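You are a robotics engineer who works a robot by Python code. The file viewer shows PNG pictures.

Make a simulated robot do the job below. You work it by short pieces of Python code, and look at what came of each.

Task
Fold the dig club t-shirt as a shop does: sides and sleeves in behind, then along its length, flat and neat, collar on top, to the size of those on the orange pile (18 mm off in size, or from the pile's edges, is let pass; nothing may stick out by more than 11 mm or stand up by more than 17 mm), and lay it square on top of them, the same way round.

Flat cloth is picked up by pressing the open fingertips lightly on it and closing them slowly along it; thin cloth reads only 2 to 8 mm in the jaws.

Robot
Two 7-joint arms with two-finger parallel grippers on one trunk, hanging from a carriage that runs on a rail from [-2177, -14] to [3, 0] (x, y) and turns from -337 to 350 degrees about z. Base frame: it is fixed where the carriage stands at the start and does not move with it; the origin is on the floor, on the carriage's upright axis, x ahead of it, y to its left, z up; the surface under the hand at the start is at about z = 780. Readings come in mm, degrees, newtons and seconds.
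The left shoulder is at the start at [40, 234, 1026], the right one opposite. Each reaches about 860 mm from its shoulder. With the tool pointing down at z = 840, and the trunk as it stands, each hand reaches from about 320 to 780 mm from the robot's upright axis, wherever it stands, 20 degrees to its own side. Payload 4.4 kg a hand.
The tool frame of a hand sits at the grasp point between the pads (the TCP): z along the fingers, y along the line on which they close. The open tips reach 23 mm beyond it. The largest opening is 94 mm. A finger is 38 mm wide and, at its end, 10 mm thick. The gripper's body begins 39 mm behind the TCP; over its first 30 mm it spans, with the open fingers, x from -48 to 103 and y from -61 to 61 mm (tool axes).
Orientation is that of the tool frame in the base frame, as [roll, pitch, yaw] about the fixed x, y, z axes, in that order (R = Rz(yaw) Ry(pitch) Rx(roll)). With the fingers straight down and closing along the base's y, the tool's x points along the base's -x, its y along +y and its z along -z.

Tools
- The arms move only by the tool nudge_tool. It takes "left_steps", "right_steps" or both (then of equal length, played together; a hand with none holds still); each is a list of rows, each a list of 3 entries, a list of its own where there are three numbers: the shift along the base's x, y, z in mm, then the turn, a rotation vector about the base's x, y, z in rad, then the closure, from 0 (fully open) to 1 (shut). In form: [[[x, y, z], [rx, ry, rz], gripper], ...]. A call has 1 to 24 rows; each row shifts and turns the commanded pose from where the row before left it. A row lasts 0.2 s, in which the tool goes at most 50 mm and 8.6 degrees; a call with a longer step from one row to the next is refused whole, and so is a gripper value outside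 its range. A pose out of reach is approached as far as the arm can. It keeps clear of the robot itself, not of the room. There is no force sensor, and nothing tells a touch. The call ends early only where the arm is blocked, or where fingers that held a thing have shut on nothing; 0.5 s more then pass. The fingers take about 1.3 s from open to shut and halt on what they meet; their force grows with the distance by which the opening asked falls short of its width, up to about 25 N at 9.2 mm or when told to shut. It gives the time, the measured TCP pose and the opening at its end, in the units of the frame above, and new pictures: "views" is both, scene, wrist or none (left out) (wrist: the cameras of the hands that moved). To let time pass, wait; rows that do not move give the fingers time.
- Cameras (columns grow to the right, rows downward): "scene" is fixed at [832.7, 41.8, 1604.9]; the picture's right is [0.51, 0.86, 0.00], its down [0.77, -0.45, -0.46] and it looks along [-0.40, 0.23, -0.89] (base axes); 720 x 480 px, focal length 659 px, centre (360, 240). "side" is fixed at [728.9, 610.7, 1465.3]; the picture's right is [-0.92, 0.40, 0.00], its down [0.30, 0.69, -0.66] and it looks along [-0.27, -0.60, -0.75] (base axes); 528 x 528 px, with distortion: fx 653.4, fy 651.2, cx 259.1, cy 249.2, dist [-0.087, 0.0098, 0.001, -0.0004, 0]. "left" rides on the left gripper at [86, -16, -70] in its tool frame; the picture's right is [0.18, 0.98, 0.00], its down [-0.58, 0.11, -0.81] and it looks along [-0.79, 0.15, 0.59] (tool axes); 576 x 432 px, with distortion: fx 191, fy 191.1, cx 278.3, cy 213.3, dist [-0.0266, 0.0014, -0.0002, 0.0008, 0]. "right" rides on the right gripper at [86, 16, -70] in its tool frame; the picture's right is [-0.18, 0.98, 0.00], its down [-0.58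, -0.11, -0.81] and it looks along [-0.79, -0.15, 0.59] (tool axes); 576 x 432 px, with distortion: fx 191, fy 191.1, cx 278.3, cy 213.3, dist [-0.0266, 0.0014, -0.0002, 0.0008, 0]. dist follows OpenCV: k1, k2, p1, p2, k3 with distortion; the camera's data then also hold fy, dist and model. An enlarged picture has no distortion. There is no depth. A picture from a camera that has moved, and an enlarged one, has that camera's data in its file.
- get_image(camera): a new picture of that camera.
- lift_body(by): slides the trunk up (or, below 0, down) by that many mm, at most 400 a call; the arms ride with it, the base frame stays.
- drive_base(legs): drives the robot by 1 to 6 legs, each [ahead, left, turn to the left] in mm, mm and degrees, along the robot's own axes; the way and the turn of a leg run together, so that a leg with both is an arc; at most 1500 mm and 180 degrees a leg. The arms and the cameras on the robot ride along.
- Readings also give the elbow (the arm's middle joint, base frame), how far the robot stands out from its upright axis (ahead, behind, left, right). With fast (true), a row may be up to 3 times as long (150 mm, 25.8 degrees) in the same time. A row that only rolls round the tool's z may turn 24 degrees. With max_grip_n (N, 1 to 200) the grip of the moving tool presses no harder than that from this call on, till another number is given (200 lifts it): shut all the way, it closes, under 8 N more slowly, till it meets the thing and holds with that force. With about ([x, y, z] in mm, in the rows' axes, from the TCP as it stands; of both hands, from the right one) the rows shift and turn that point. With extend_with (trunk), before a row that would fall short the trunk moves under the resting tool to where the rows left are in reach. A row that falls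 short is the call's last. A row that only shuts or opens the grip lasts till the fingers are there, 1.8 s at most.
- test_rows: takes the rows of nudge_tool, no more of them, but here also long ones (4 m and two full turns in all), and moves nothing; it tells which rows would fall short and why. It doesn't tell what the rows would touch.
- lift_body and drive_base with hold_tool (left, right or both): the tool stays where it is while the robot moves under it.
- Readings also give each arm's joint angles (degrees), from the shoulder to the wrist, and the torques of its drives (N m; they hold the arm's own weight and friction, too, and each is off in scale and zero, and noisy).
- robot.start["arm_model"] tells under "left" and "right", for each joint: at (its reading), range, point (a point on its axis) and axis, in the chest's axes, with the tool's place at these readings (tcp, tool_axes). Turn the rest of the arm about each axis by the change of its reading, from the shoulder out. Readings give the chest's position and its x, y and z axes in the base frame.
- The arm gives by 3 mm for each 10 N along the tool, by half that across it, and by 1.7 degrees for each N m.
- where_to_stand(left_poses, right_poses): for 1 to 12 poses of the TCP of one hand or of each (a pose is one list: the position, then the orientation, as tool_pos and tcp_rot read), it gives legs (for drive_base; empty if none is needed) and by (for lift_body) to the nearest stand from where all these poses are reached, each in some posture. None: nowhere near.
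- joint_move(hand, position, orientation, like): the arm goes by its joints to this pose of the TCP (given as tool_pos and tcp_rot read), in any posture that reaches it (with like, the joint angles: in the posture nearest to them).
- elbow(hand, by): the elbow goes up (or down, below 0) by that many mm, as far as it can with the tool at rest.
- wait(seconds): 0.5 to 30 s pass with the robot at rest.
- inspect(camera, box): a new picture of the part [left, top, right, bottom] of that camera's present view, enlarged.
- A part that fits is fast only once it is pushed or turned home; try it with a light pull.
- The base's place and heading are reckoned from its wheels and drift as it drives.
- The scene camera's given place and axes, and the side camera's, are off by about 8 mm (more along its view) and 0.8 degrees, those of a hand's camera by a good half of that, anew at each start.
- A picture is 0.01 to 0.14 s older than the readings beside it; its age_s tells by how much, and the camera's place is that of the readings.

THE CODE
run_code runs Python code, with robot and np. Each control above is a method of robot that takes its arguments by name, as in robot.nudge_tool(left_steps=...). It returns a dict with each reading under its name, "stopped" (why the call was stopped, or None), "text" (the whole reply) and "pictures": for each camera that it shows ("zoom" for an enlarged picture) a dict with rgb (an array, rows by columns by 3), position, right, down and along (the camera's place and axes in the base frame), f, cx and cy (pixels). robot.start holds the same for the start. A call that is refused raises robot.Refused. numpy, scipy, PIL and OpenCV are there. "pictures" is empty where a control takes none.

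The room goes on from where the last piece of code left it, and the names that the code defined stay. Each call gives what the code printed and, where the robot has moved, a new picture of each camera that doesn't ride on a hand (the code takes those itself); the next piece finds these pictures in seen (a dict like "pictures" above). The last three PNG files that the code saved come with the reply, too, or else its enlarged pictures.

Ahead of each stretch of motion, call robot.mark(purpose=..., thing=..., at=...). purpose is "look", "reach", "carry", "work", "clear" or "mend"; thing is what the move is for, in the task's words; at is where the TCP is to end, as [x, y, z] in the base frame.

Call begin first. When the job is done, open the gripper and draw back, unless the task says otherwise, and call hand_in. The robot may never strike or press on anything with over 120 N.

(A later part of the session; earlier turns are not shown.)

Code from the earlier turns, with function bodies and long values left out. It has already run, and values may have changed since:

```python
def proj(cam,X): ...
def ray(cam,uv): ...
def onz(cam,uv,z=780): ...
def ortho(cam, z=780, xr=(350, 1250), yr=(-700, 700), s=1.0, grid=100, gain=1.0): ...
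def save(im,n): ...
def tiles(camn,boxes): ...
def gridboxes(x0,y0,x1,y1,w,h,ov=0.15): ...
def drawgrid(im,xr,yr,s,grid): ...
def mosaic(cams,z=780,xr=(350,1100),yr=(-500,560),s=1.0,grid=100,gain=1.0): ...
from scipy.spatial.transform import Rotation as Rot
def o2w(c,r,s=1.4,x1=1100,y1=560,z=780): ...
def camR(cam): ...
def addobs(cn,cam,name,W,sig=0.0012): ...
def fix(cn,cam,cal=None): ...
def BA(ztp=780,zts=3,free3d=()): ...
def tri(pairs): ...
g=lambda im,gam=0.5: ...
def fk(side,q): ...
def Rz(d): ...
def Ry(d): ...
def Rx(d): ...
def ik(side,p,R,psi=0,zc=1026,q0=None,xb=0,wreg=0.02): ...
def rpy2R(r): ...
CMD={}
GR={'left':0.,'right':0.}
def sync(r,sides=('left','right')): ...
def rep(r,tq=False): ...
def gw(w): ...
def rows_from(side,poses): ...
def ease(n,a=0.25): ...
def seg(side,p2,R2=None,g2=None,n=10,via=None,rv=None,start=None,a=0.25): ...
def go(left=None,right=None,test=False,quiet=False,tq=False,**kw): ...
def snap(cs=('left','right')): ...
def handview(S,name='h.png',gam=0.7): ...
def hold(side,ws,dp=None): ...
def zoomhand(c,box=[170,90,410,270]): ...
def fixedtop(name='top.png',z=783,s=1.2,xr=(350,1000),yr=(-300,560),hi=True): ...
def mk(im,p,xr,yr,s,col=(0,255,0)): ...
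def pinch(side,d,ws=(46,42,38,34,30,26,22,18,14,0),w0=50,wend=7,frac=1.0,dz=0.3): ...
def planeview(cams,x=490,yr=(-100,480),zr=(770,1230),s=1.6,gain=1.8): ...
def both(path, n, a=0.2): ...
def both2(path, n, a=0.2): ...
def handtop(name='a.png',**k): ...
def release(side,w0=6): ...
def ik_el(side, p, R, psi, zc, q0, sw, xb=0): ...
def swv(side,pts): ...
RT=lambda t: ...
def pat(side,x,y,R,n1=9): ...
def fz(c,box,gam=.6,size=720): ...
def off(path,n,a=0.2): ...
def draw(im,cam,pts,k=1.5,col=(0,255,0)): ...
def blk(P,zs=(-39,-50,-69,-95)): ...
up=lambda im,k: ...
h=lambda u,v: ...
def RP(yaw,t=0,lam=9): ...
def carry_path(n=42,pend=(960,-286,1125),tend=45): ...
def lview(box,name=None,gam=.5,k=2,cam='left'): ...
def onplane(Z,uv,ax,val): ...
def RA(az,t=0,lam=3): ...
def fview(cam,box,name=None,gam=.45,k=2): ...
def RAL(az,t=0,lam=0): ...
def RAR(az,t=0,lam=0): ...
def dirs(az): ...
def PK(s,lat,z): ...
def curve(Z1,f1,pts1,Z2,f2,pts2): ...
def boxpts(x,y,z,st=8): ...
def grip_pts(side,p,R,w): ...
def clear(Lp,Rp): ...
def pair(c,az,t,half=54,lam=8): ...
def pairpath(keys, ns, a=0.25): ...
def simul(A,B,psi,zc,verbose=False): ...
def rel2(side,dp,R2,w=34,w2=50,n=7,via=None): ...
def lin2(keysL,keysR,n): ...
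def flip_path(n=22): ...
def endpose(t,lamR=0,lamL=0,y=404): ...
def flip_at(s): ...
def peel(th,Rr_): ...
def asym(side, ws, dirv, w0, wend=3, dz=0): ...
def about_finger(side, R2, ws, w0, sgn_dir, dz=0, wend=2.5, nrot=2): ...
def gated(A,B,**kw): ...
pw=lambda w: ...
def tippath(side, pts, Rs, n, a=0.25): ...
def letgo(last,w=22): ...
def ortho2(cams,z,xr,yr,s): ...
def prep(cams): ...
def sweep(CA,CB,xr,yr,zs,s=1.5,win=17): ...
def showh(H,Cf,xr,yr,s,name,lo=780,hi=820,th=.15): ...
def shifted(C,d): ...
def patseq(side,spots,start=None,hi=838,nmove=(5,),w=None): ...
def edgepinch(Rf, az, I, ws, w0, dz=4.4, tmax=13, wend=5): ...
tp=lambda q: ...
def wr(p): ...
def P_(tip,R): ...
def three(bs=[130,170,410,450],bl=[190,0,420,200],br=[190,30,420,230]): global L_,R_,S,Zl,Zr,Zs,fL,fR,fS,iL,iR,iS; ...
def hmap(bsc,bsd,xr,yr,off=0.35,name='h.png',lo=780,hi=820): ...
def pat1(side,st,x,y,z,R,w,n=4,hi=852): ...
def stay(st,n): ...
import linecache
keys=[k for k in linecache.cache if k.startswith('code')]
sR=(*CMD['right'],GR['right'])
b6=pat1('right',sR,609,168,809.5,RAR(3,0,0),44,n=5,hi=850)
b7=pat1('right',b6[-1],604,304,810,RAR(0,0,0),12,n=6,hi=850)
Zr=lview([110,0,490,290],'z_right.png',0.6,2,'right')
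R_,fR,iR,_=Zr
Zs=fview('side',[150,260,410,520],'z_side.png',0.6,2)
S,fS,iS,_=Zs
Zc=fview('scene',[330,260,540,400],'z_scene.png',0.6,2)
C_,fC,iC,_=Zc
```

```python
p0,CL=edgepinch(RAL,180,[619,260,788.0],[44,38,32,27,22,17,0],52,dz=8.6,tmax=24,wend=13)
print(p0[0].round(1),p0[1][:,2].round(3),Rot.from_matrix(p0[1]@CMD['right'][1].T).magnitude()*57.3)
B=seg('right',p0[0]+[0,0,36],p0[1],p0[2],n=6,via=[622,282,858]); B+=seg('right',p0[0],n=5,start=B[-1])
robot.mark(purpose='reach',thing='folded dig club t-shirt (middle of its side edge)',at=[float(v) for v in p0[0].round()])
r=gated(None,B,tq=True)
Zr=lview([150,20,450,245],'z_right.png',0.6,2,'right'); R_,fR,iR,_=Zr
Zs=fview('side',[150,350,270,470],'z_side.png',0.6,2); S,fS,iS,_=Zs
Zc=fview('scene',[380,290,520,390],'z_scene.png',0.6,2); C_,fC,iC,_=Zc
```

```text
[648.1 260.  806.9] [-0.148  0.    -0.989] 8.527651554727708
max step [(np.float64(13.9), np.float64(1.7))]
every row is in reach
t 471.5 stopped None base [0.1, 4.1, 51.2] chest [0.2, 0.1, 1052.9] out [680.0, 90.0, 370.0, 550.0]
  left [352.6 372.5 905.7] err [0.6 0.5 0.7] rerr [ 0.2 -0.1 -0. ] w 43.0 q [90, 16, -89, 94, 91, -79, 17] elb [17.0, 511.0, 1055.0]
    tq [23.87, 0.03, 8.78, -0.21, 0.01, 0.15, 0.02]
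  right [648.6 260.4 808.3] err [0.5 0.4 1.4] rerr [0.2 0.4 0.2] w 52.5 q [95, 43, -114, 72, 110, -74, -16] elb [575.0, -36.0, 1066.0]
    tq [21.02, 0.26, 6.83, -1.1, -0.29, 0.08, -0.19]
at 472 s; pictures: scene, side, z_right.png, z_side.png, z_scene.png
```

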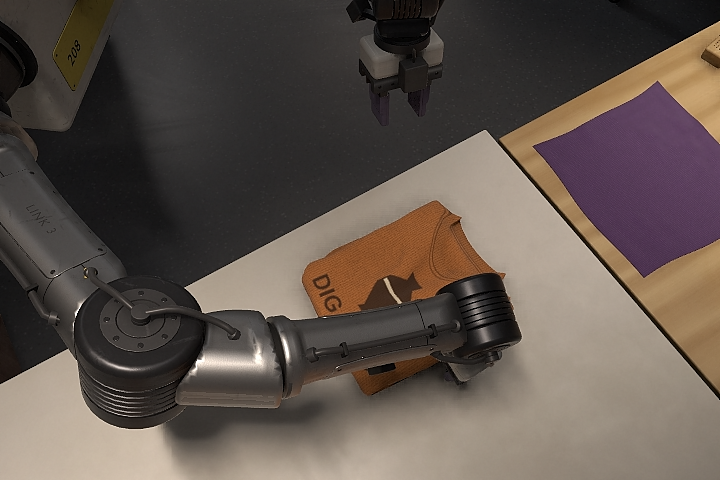

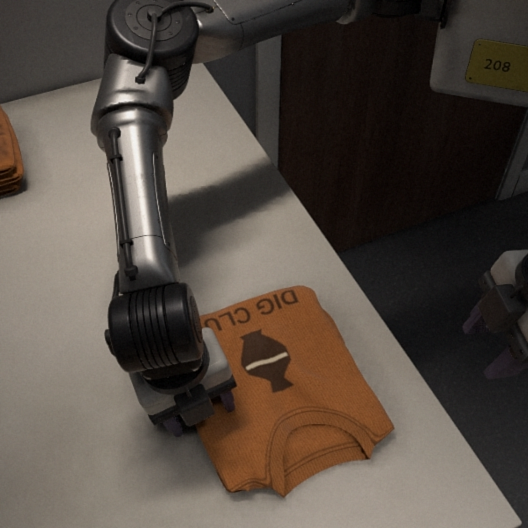

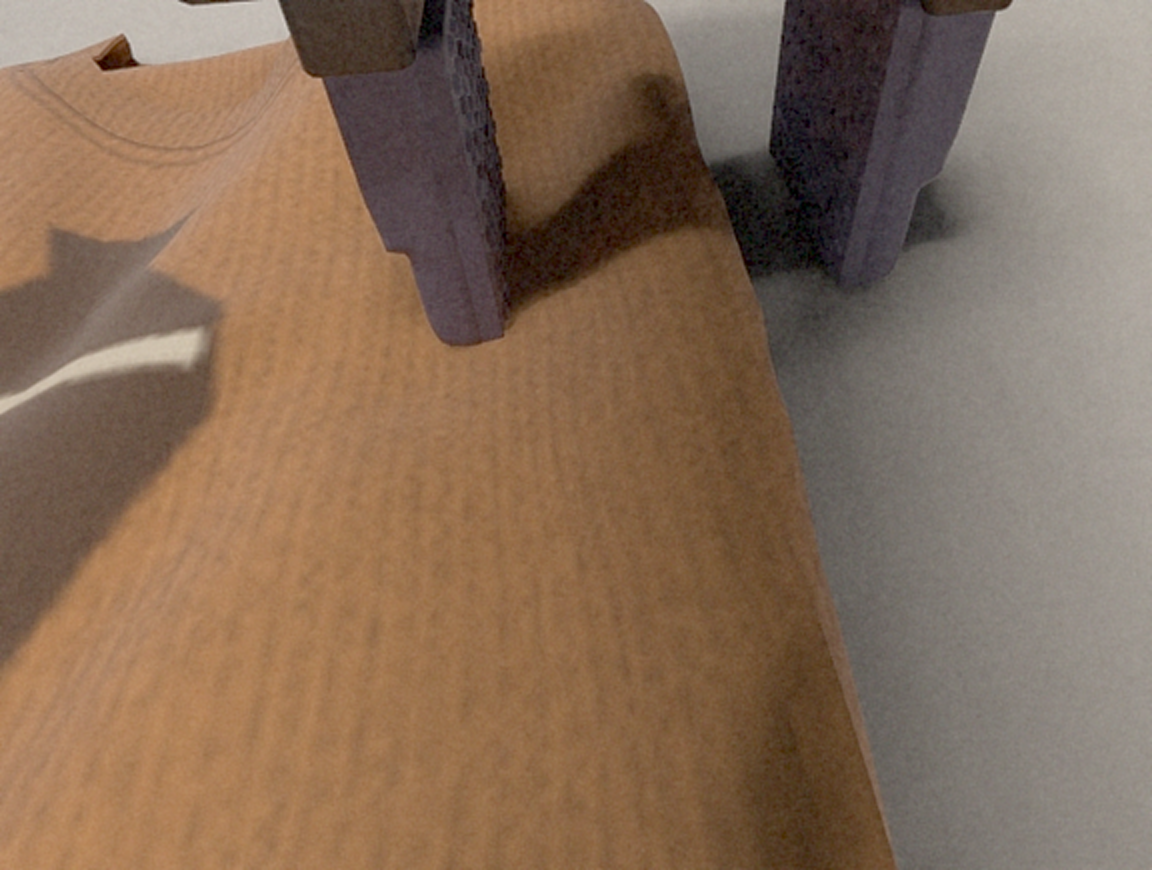

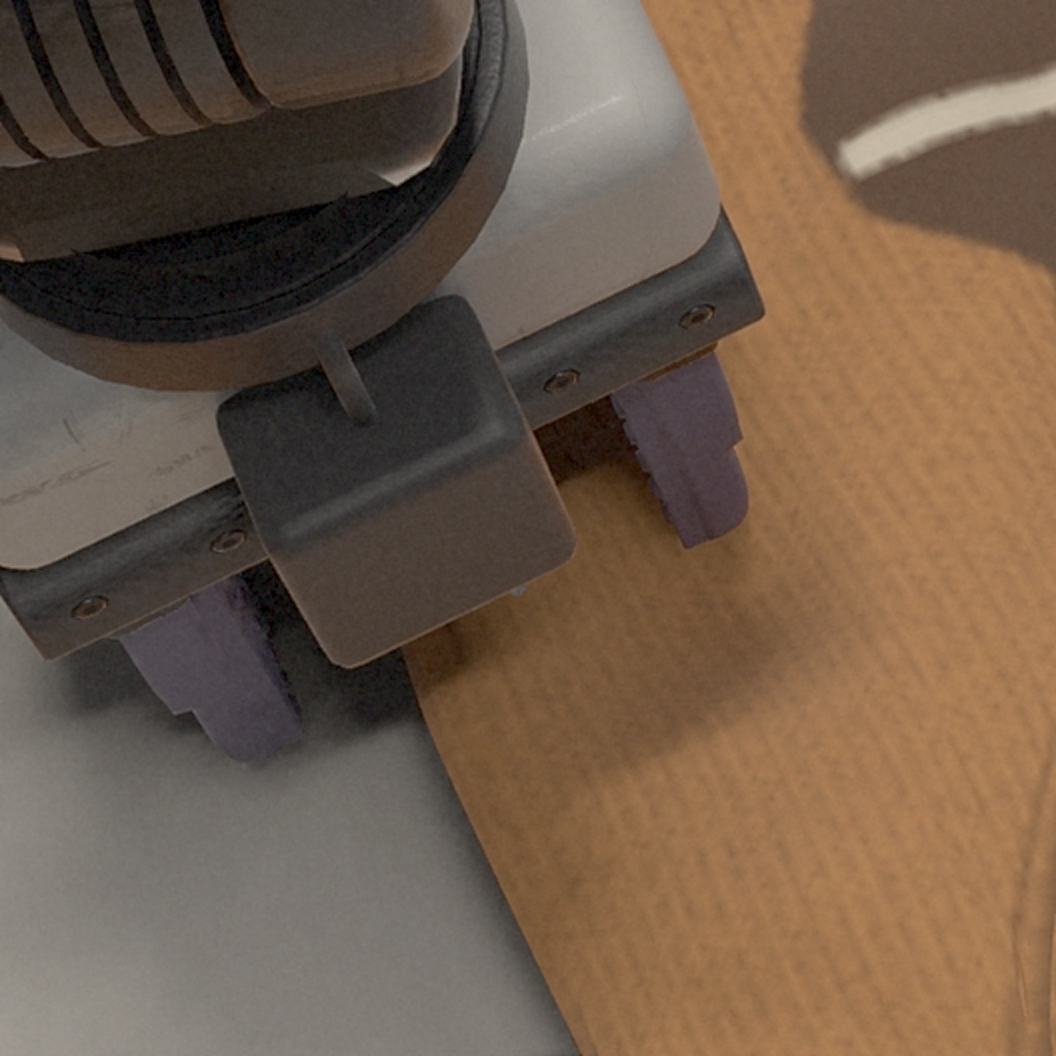

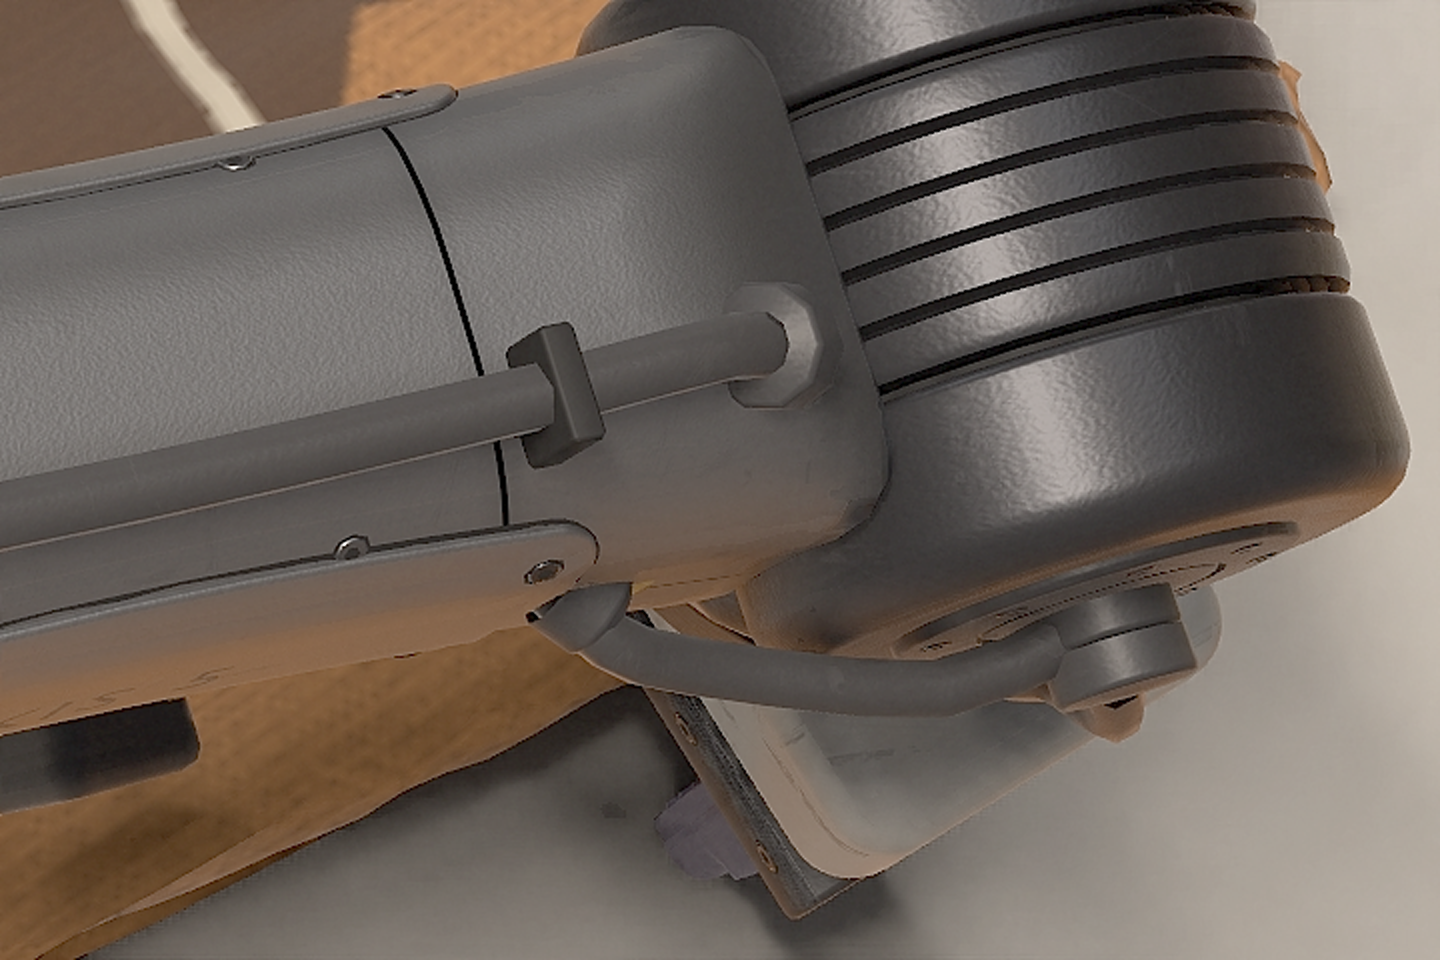

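```python
p0,CL=edgepinch(RAL,180,[619,260,788.0],[46,40,35,30,25,21,17,0],52,dz=9.6,tmax=24,wend=13)
for c in CL: print(c[0].round(1),np.degrees(np.arcsin(-c[1][0,2])).round(1),round(94*(1-c[2]),1))
robot.mark(purpose='reach',thing='folded dig club t-shirt (pinch the side edge)',at=[float(v) for v in CL[-1][0].round()])
B=CL[:5]+[(CL[5][0],CL[5][1],CL[4][2])]
r=gated(None,B,tq=True)
Zr=lview([190,40,410,205],'z_right.png',0.55,2,'right'); R_,fR,iR,_=Zr
Zs=fview('side',[150,350,270,470],'z_side.png',0.55,2); S,fS,iS,_=Zs
Zc=fview('scene',[380,300,500,385],'z_scene.png',0.55,2); C_,fC,iC,_=Zc
```

```text
[648.4 260.  806.4] 9.5 46.0
[645.9 260.  806.4] 10.6 40.0
[643.4 260.  806.3] 12.0 35.0
[641.4 260.  806.3] 13.5 30.0
[639.6 260.  806.2] 15.5 25.0
[638. 260. 806.] 18.0 21.0
[637.  260.  805.8] 20.8 17.0
[636.1 260.  805.6] 24.0 0.0
[634.3 260.  806.4] 24.0 0.0
max step [(np.float64(2.6), np.float64(2.6))]
every row is in reach
t 473.1 stopped None base [0.2, 4.1, 51.2] chest [1.3, 0.2, 1052.9] out [690.0, 90.0, 370.0, 540.0]
  left [353.8 372.6 905.9] err [1.8 0.6 0.9] rerr [ 0.2 -0.1 -0. ] w 43.0 q [90, 16, -89, 94, 91, -78, 17] elb [17.0, 511.0, 1055.0]
    tq [23.87, -0.33, 9.49, -0.25, 0.03, 0.17, 0.03]
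  right [641.5 260.6 808.7] err [3.5 0.6 2.7] rerr [ 0.  -0.2  0.1] w 25.4 q [93, 42, -112, 67, 118, -78, -21] elb [574.0, -31.0, 1056.0]
    tq [19.13, -1.94, 6.28, 0.96, 0.58, -0.09, -0.1]
at 473 s; pictures: scene, side, z_right.png, z_side.png, z_scene.png
```

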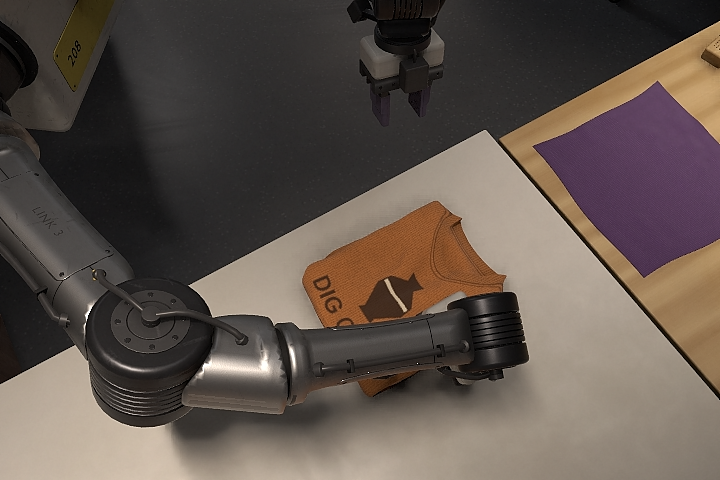

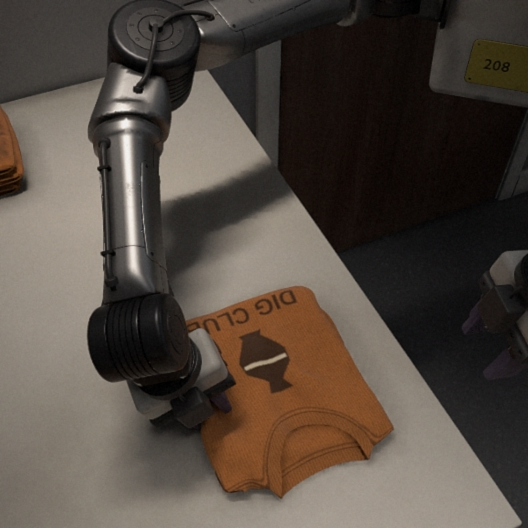

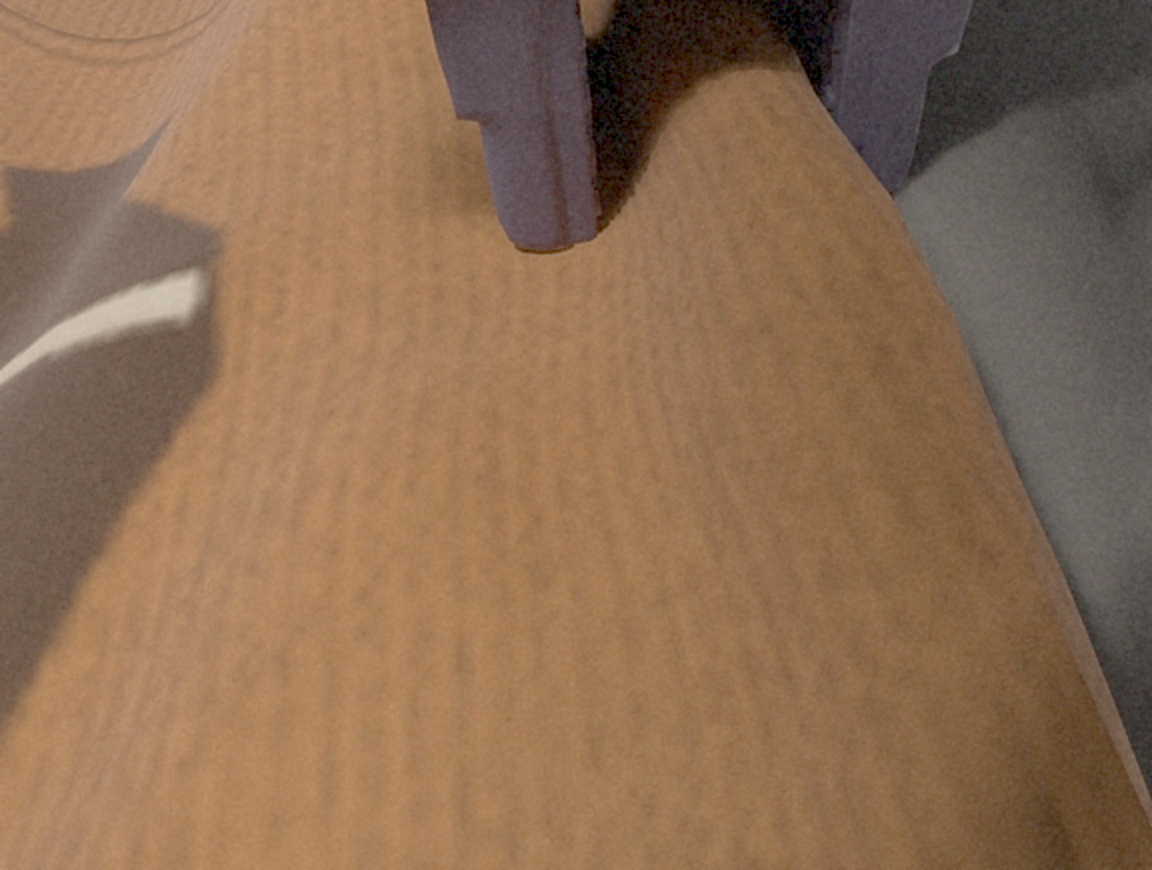

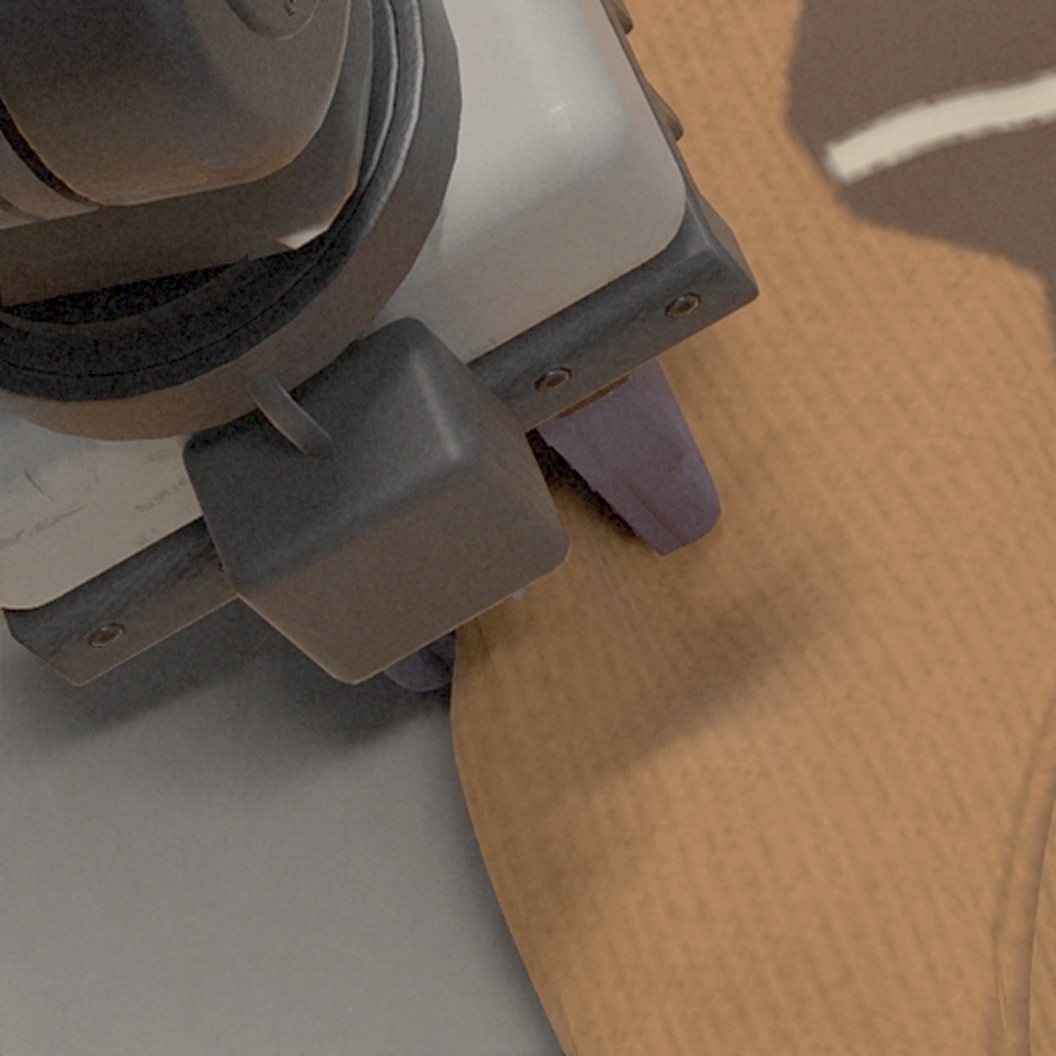

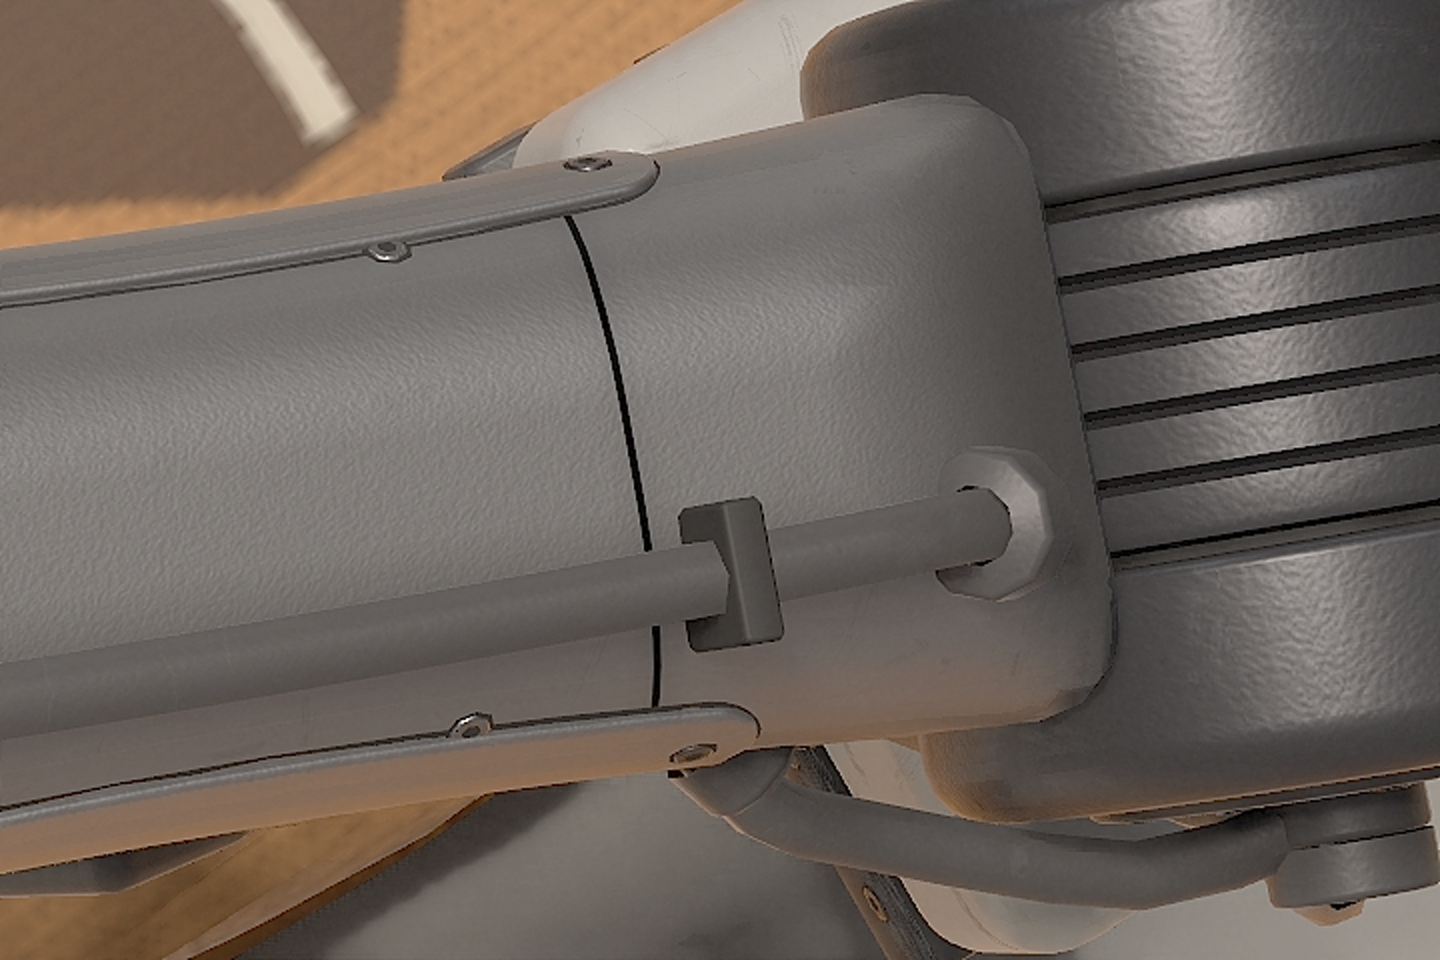

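```python
def ep(w,t,gwid,I=(620.5,260,787.8)):
    R=RAL(180,t); yv=R[:,1]*np.sign(R[:,1]@dirs(180)[0]); return (np.array(I,float)-yv*w/2-R[:,2]*23,R,gw(gwid))
B=[ep(25,16.5,21),ep(21,17.5,17),ep(17,19,0),ep(13,21,0),ep(13,21,0)]
r=gated(None,B,tq=True)
Zr=lview([190,40,410,205],'z_right.png',0.55,2,'right'); R_,fR,iR,_=Zr
Zs=fview('side',[150,350,270,470],'z_side.png',0.55,2); S,fS,iS,_=Zs
```

```text
max step [(np.float64(1.6), np.float64(2.0))]
every row is in reach
t 474.3 stopped None base [0.1, 4.1, 51.2] chest [0.6, 0.1, 1052.9] out [690.0, 90.0, 370.0, 540.0]
  left [352.9 372.5 905.6] err [0.9 0.5 0.6] rerr [ 0.2 -0.1 -0. ] w 43.0 q [90, 16, -89, 94, 91, -79, 17] elb [17.0, 511.0, 1055.0]
    tq [24.49, -0.11, 9.48, -0.23, 0.07, 0.12, 0.01]
  right [636.4 261.1 809.1] err [1.6 1.1 2.2] rerr [0.1 0.2 0.1] w 7.4 q [92, 42, -111, 66, 120, -80, -22] elb [573.0, -29.0, 1051.0]
    tq [20.37, -0.3, 6.41, -0.54, 0.16, -0.01, -0.25]
at 475 s; pictures: scene, side, z_right.png, z_side.png
```

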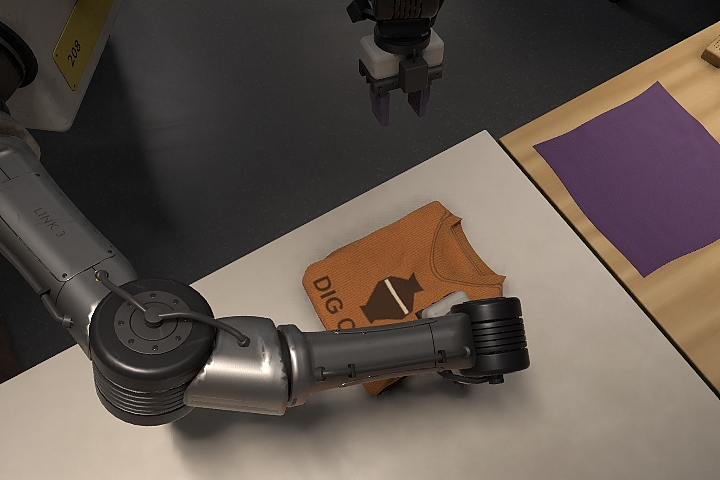

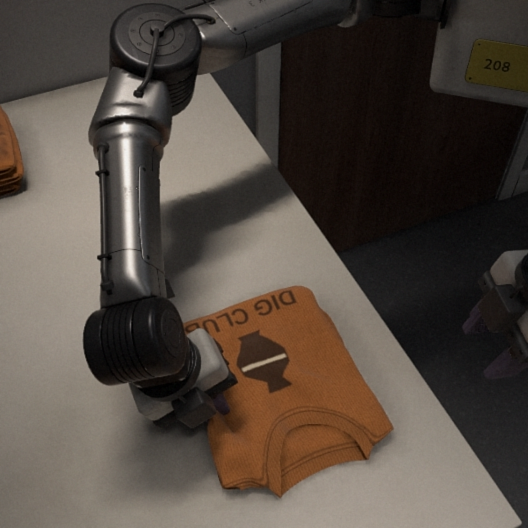

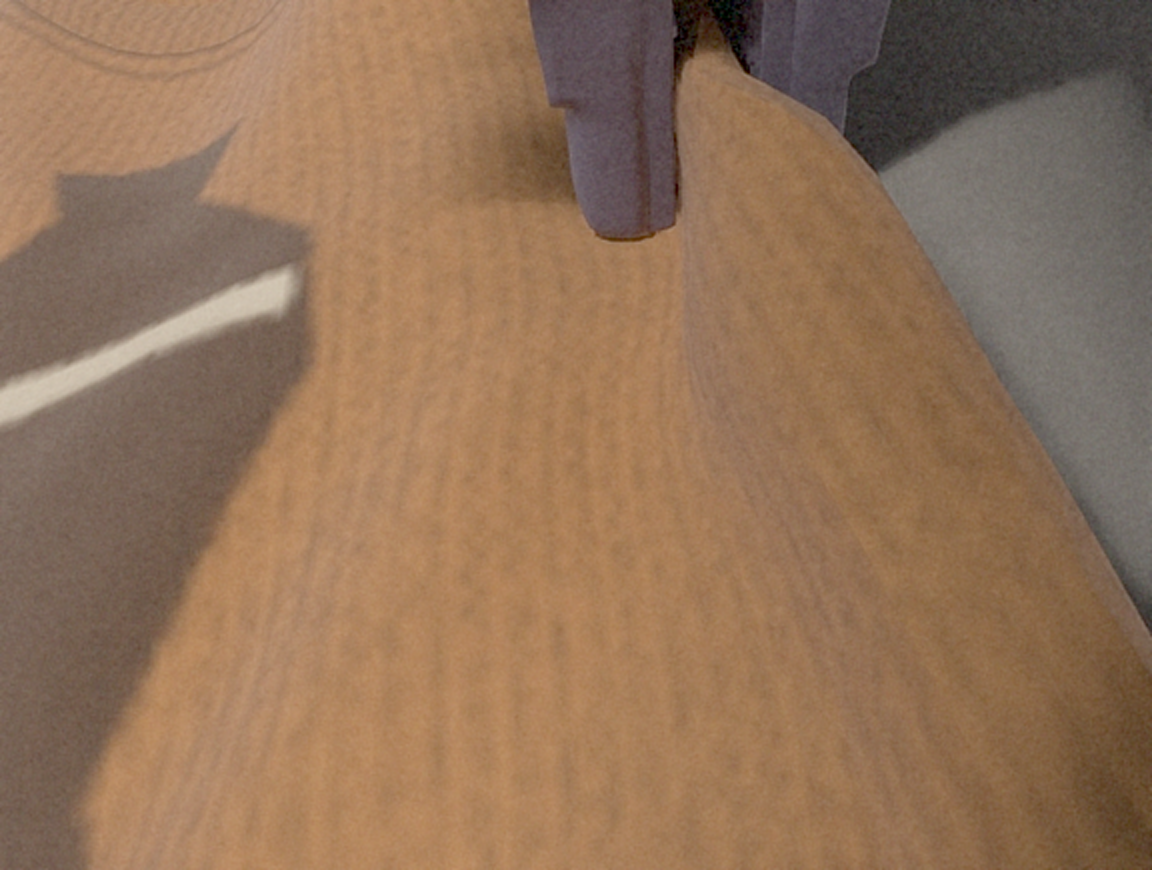

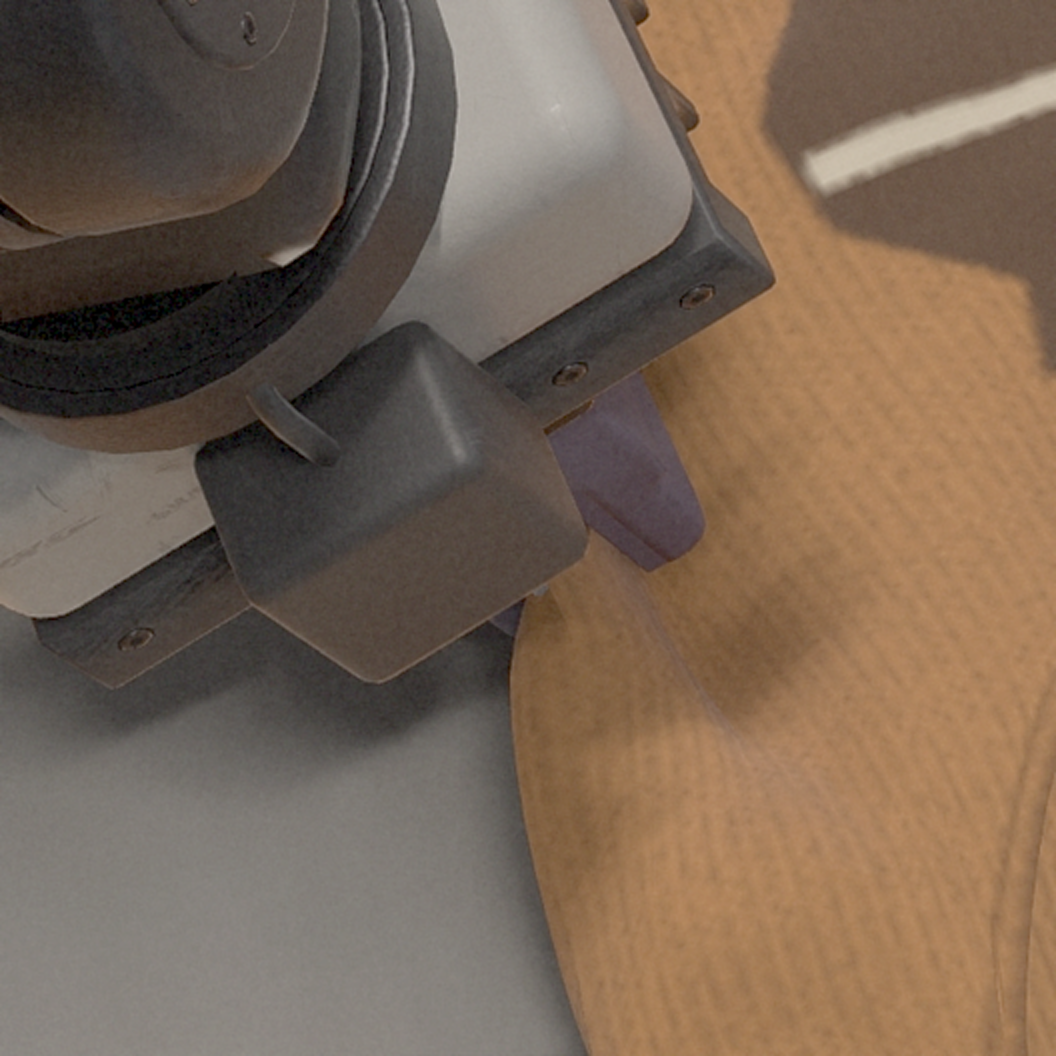

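```python
robot.mark(purpose='carry',thing='folded dig club t-shirt',at=[874,-354,865])
B=tippath('right',[(632,260,806),(645,260,825)],[RAL(180,14),RAL(180,4)],6)
r=gated(None,B,tq=True)
Zr=lview([110,0,490,290],'z_right.png',0.55,2,'right'); R_,fR,iR,_=Zr
Zs=fview('side',[130,290,350,510],'z_side.png',0.55,2); S,fS,iS,_=Zs
Zc=fview('scene',[340,280,540,415],'z_scene.png',0.55,2); C_,fC,iC,_=Zc
```

```text
max step [(np.float64(9.2), np.float64(3.9))]
every row is in reach
t 477.3 stopped None base [0.1, 4.1, 51.2] chest [-0.1, 0.0, 1052.8] out [670.0, 90.0, 370.0, 550.0]
  left [352.2 372.5 905.5] err [0.2 0.5 0.5] rerr [ 0.2 -0.1 -0. ] w 43.0 q [90, 16, -89, 94, 91, -79, 17] elb [17.0, 511.0, 1055.0]
    tq [24.21, -0.32, 8.92, -0.12, 0.01, 0.09, 0.0]
  right [646.7 260.7 847.8] err [ 0.1  0.7 -0.1] rerr [-0.1  0.2  0.1] w 6.7 q [101, 44, -117, 76, 107, -75, -11] elb [574.0, -43.0, 1094.0]
    tq [22.03, -1.31, 8.63, -2.36, -0.11, -0.01, -0.25]
at 478 s; pictures: scene, side, z_right.png, z_side.png, z_scene.png
```

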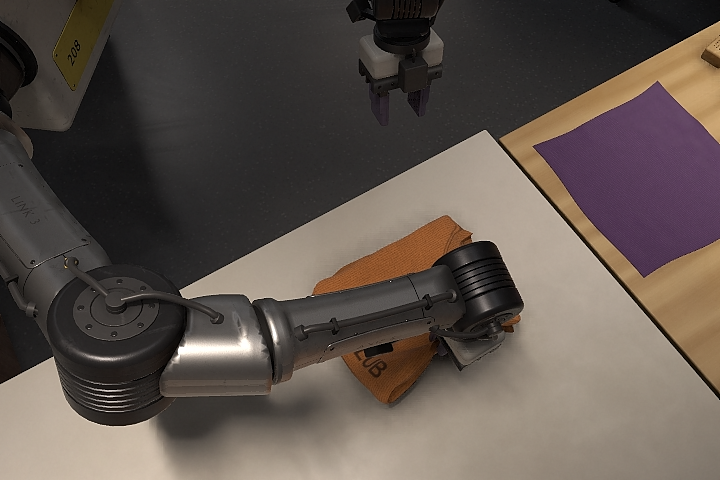

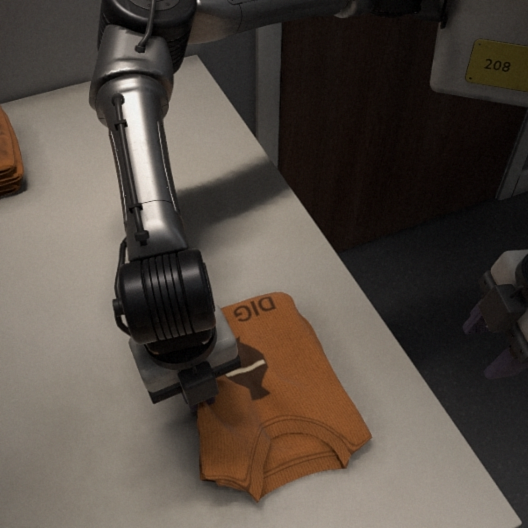

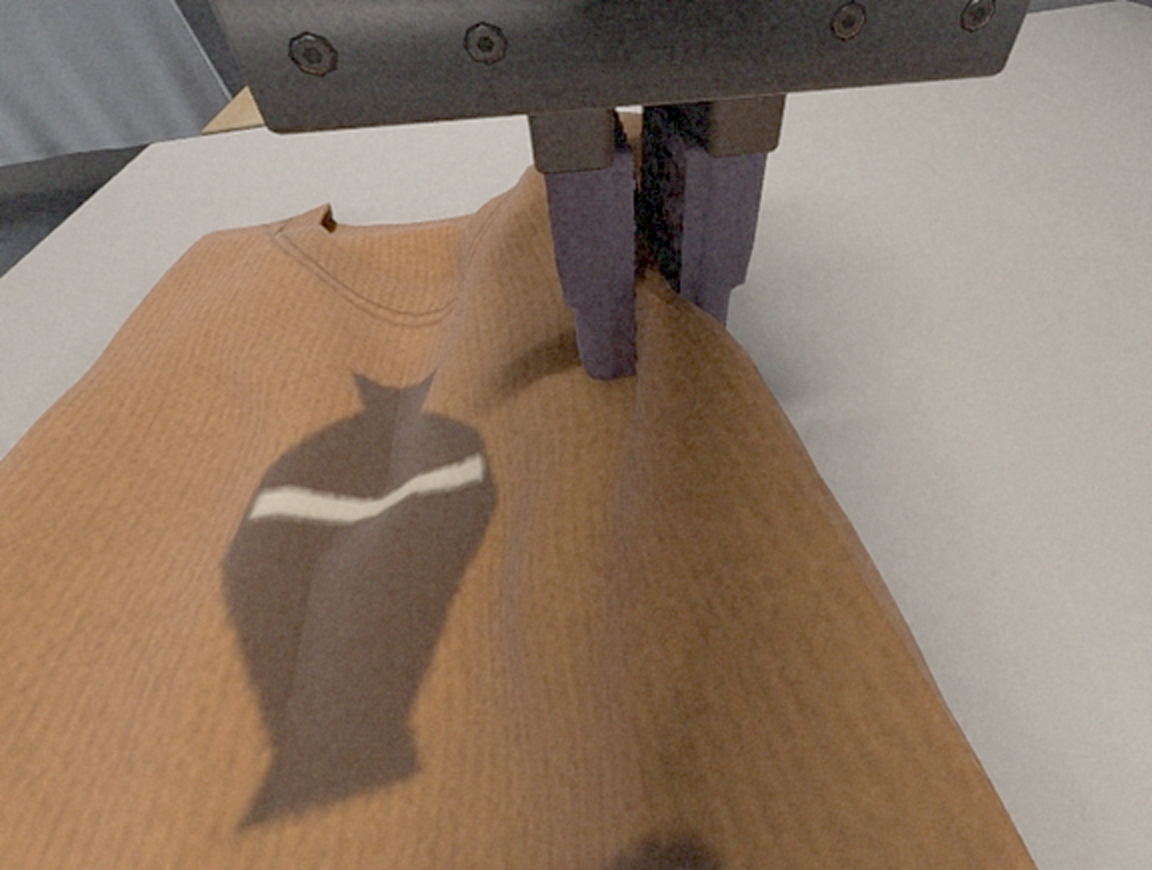

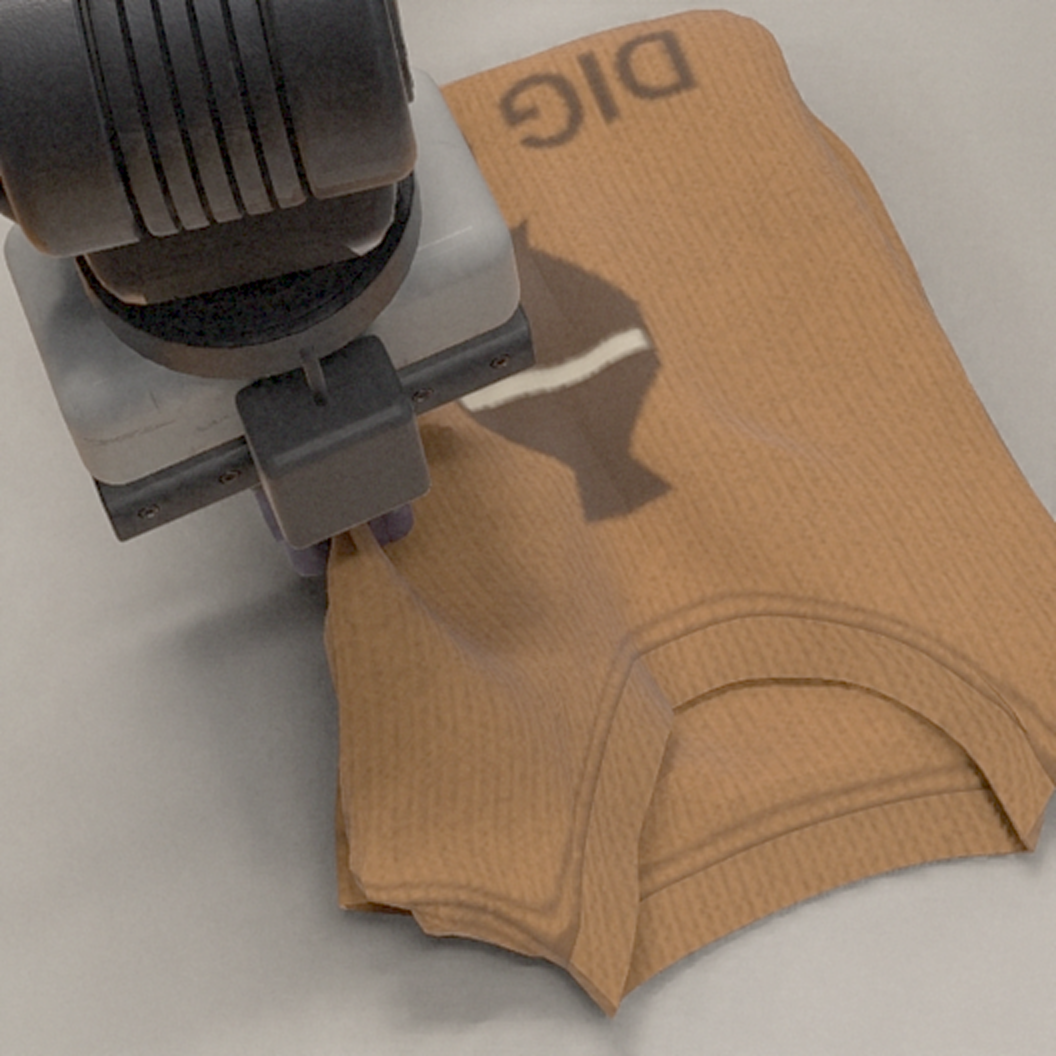

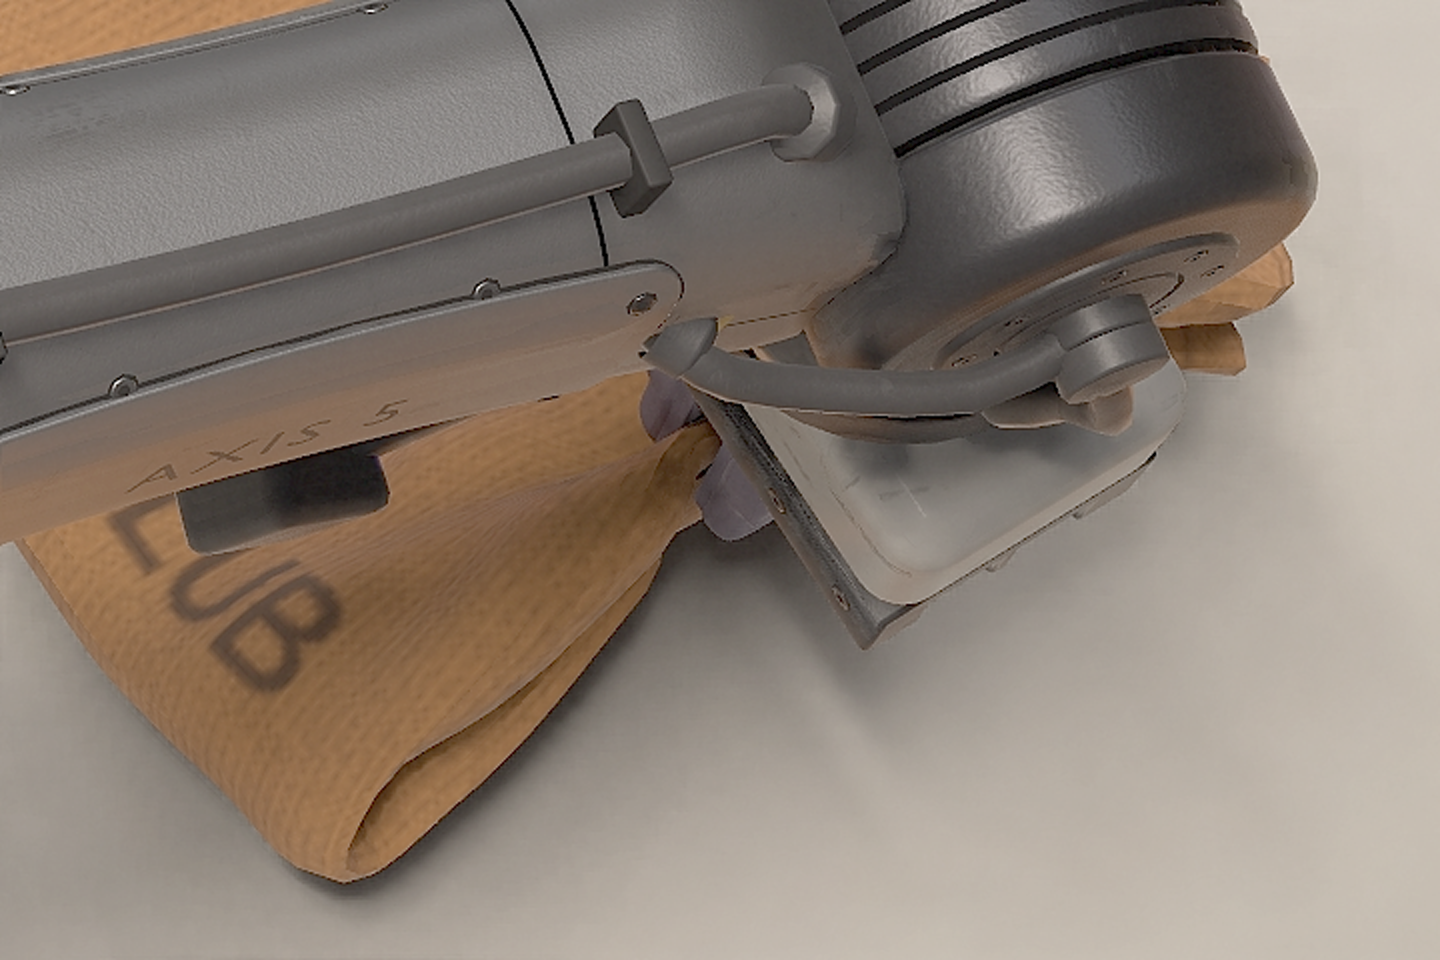

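```python
print('hem corner',tri([(C_,fC(1245,372)),(S,fS(340,908))]))
print('shoulder corner',tri([(C_,fC(1292,285)),(S,fS(366,895))]))
for uv in [(350,882),(480,790),(600,650),(660,565)]: print(uv,[onz(C_,fC(*uv),z)[0].round().tolist() for z in (783,800,815)])
Zc2=fview('scene',[410,320,470,380],'z_scene2.png',0.5,2)
Zs2=fview('side',[175,385,235,445],'z_side2.png',0.5,2)
Zr2=lview([240,110,330,180],'z_right2.png',0.5,2,'right')
```

```text
hem corner (array([677.29888462, 346.00585496, 803.83530327]), [0.4, 0.4])
shoulder corner (array([672.9278308 , 354.32617992, 825.917112  ]), [0.3, 0.3])
(350, 882) [[669.0, 164.0, 783.0], [672.0, 161.0, 800.0], [675.0, 159.0, 815.0]]
(480, 790) [[667.0, 192.0, 783.0], [670.0, 189.0, 800.0], [673.0, 186.0, 815.0]]
(600, 650) [[656.0, 224.0, 783.0], [660.0, 220.0, 800.0], [663.0, 217.0, 815.0]]
(660, 565) [[649.0, 242.0, 783.0], [653.0, 238.0, 800.0], [656.0, 234.0, 815.0]]
at 478 s; pictures: z_scene2.png, z_side2.png, z_right2.png
```

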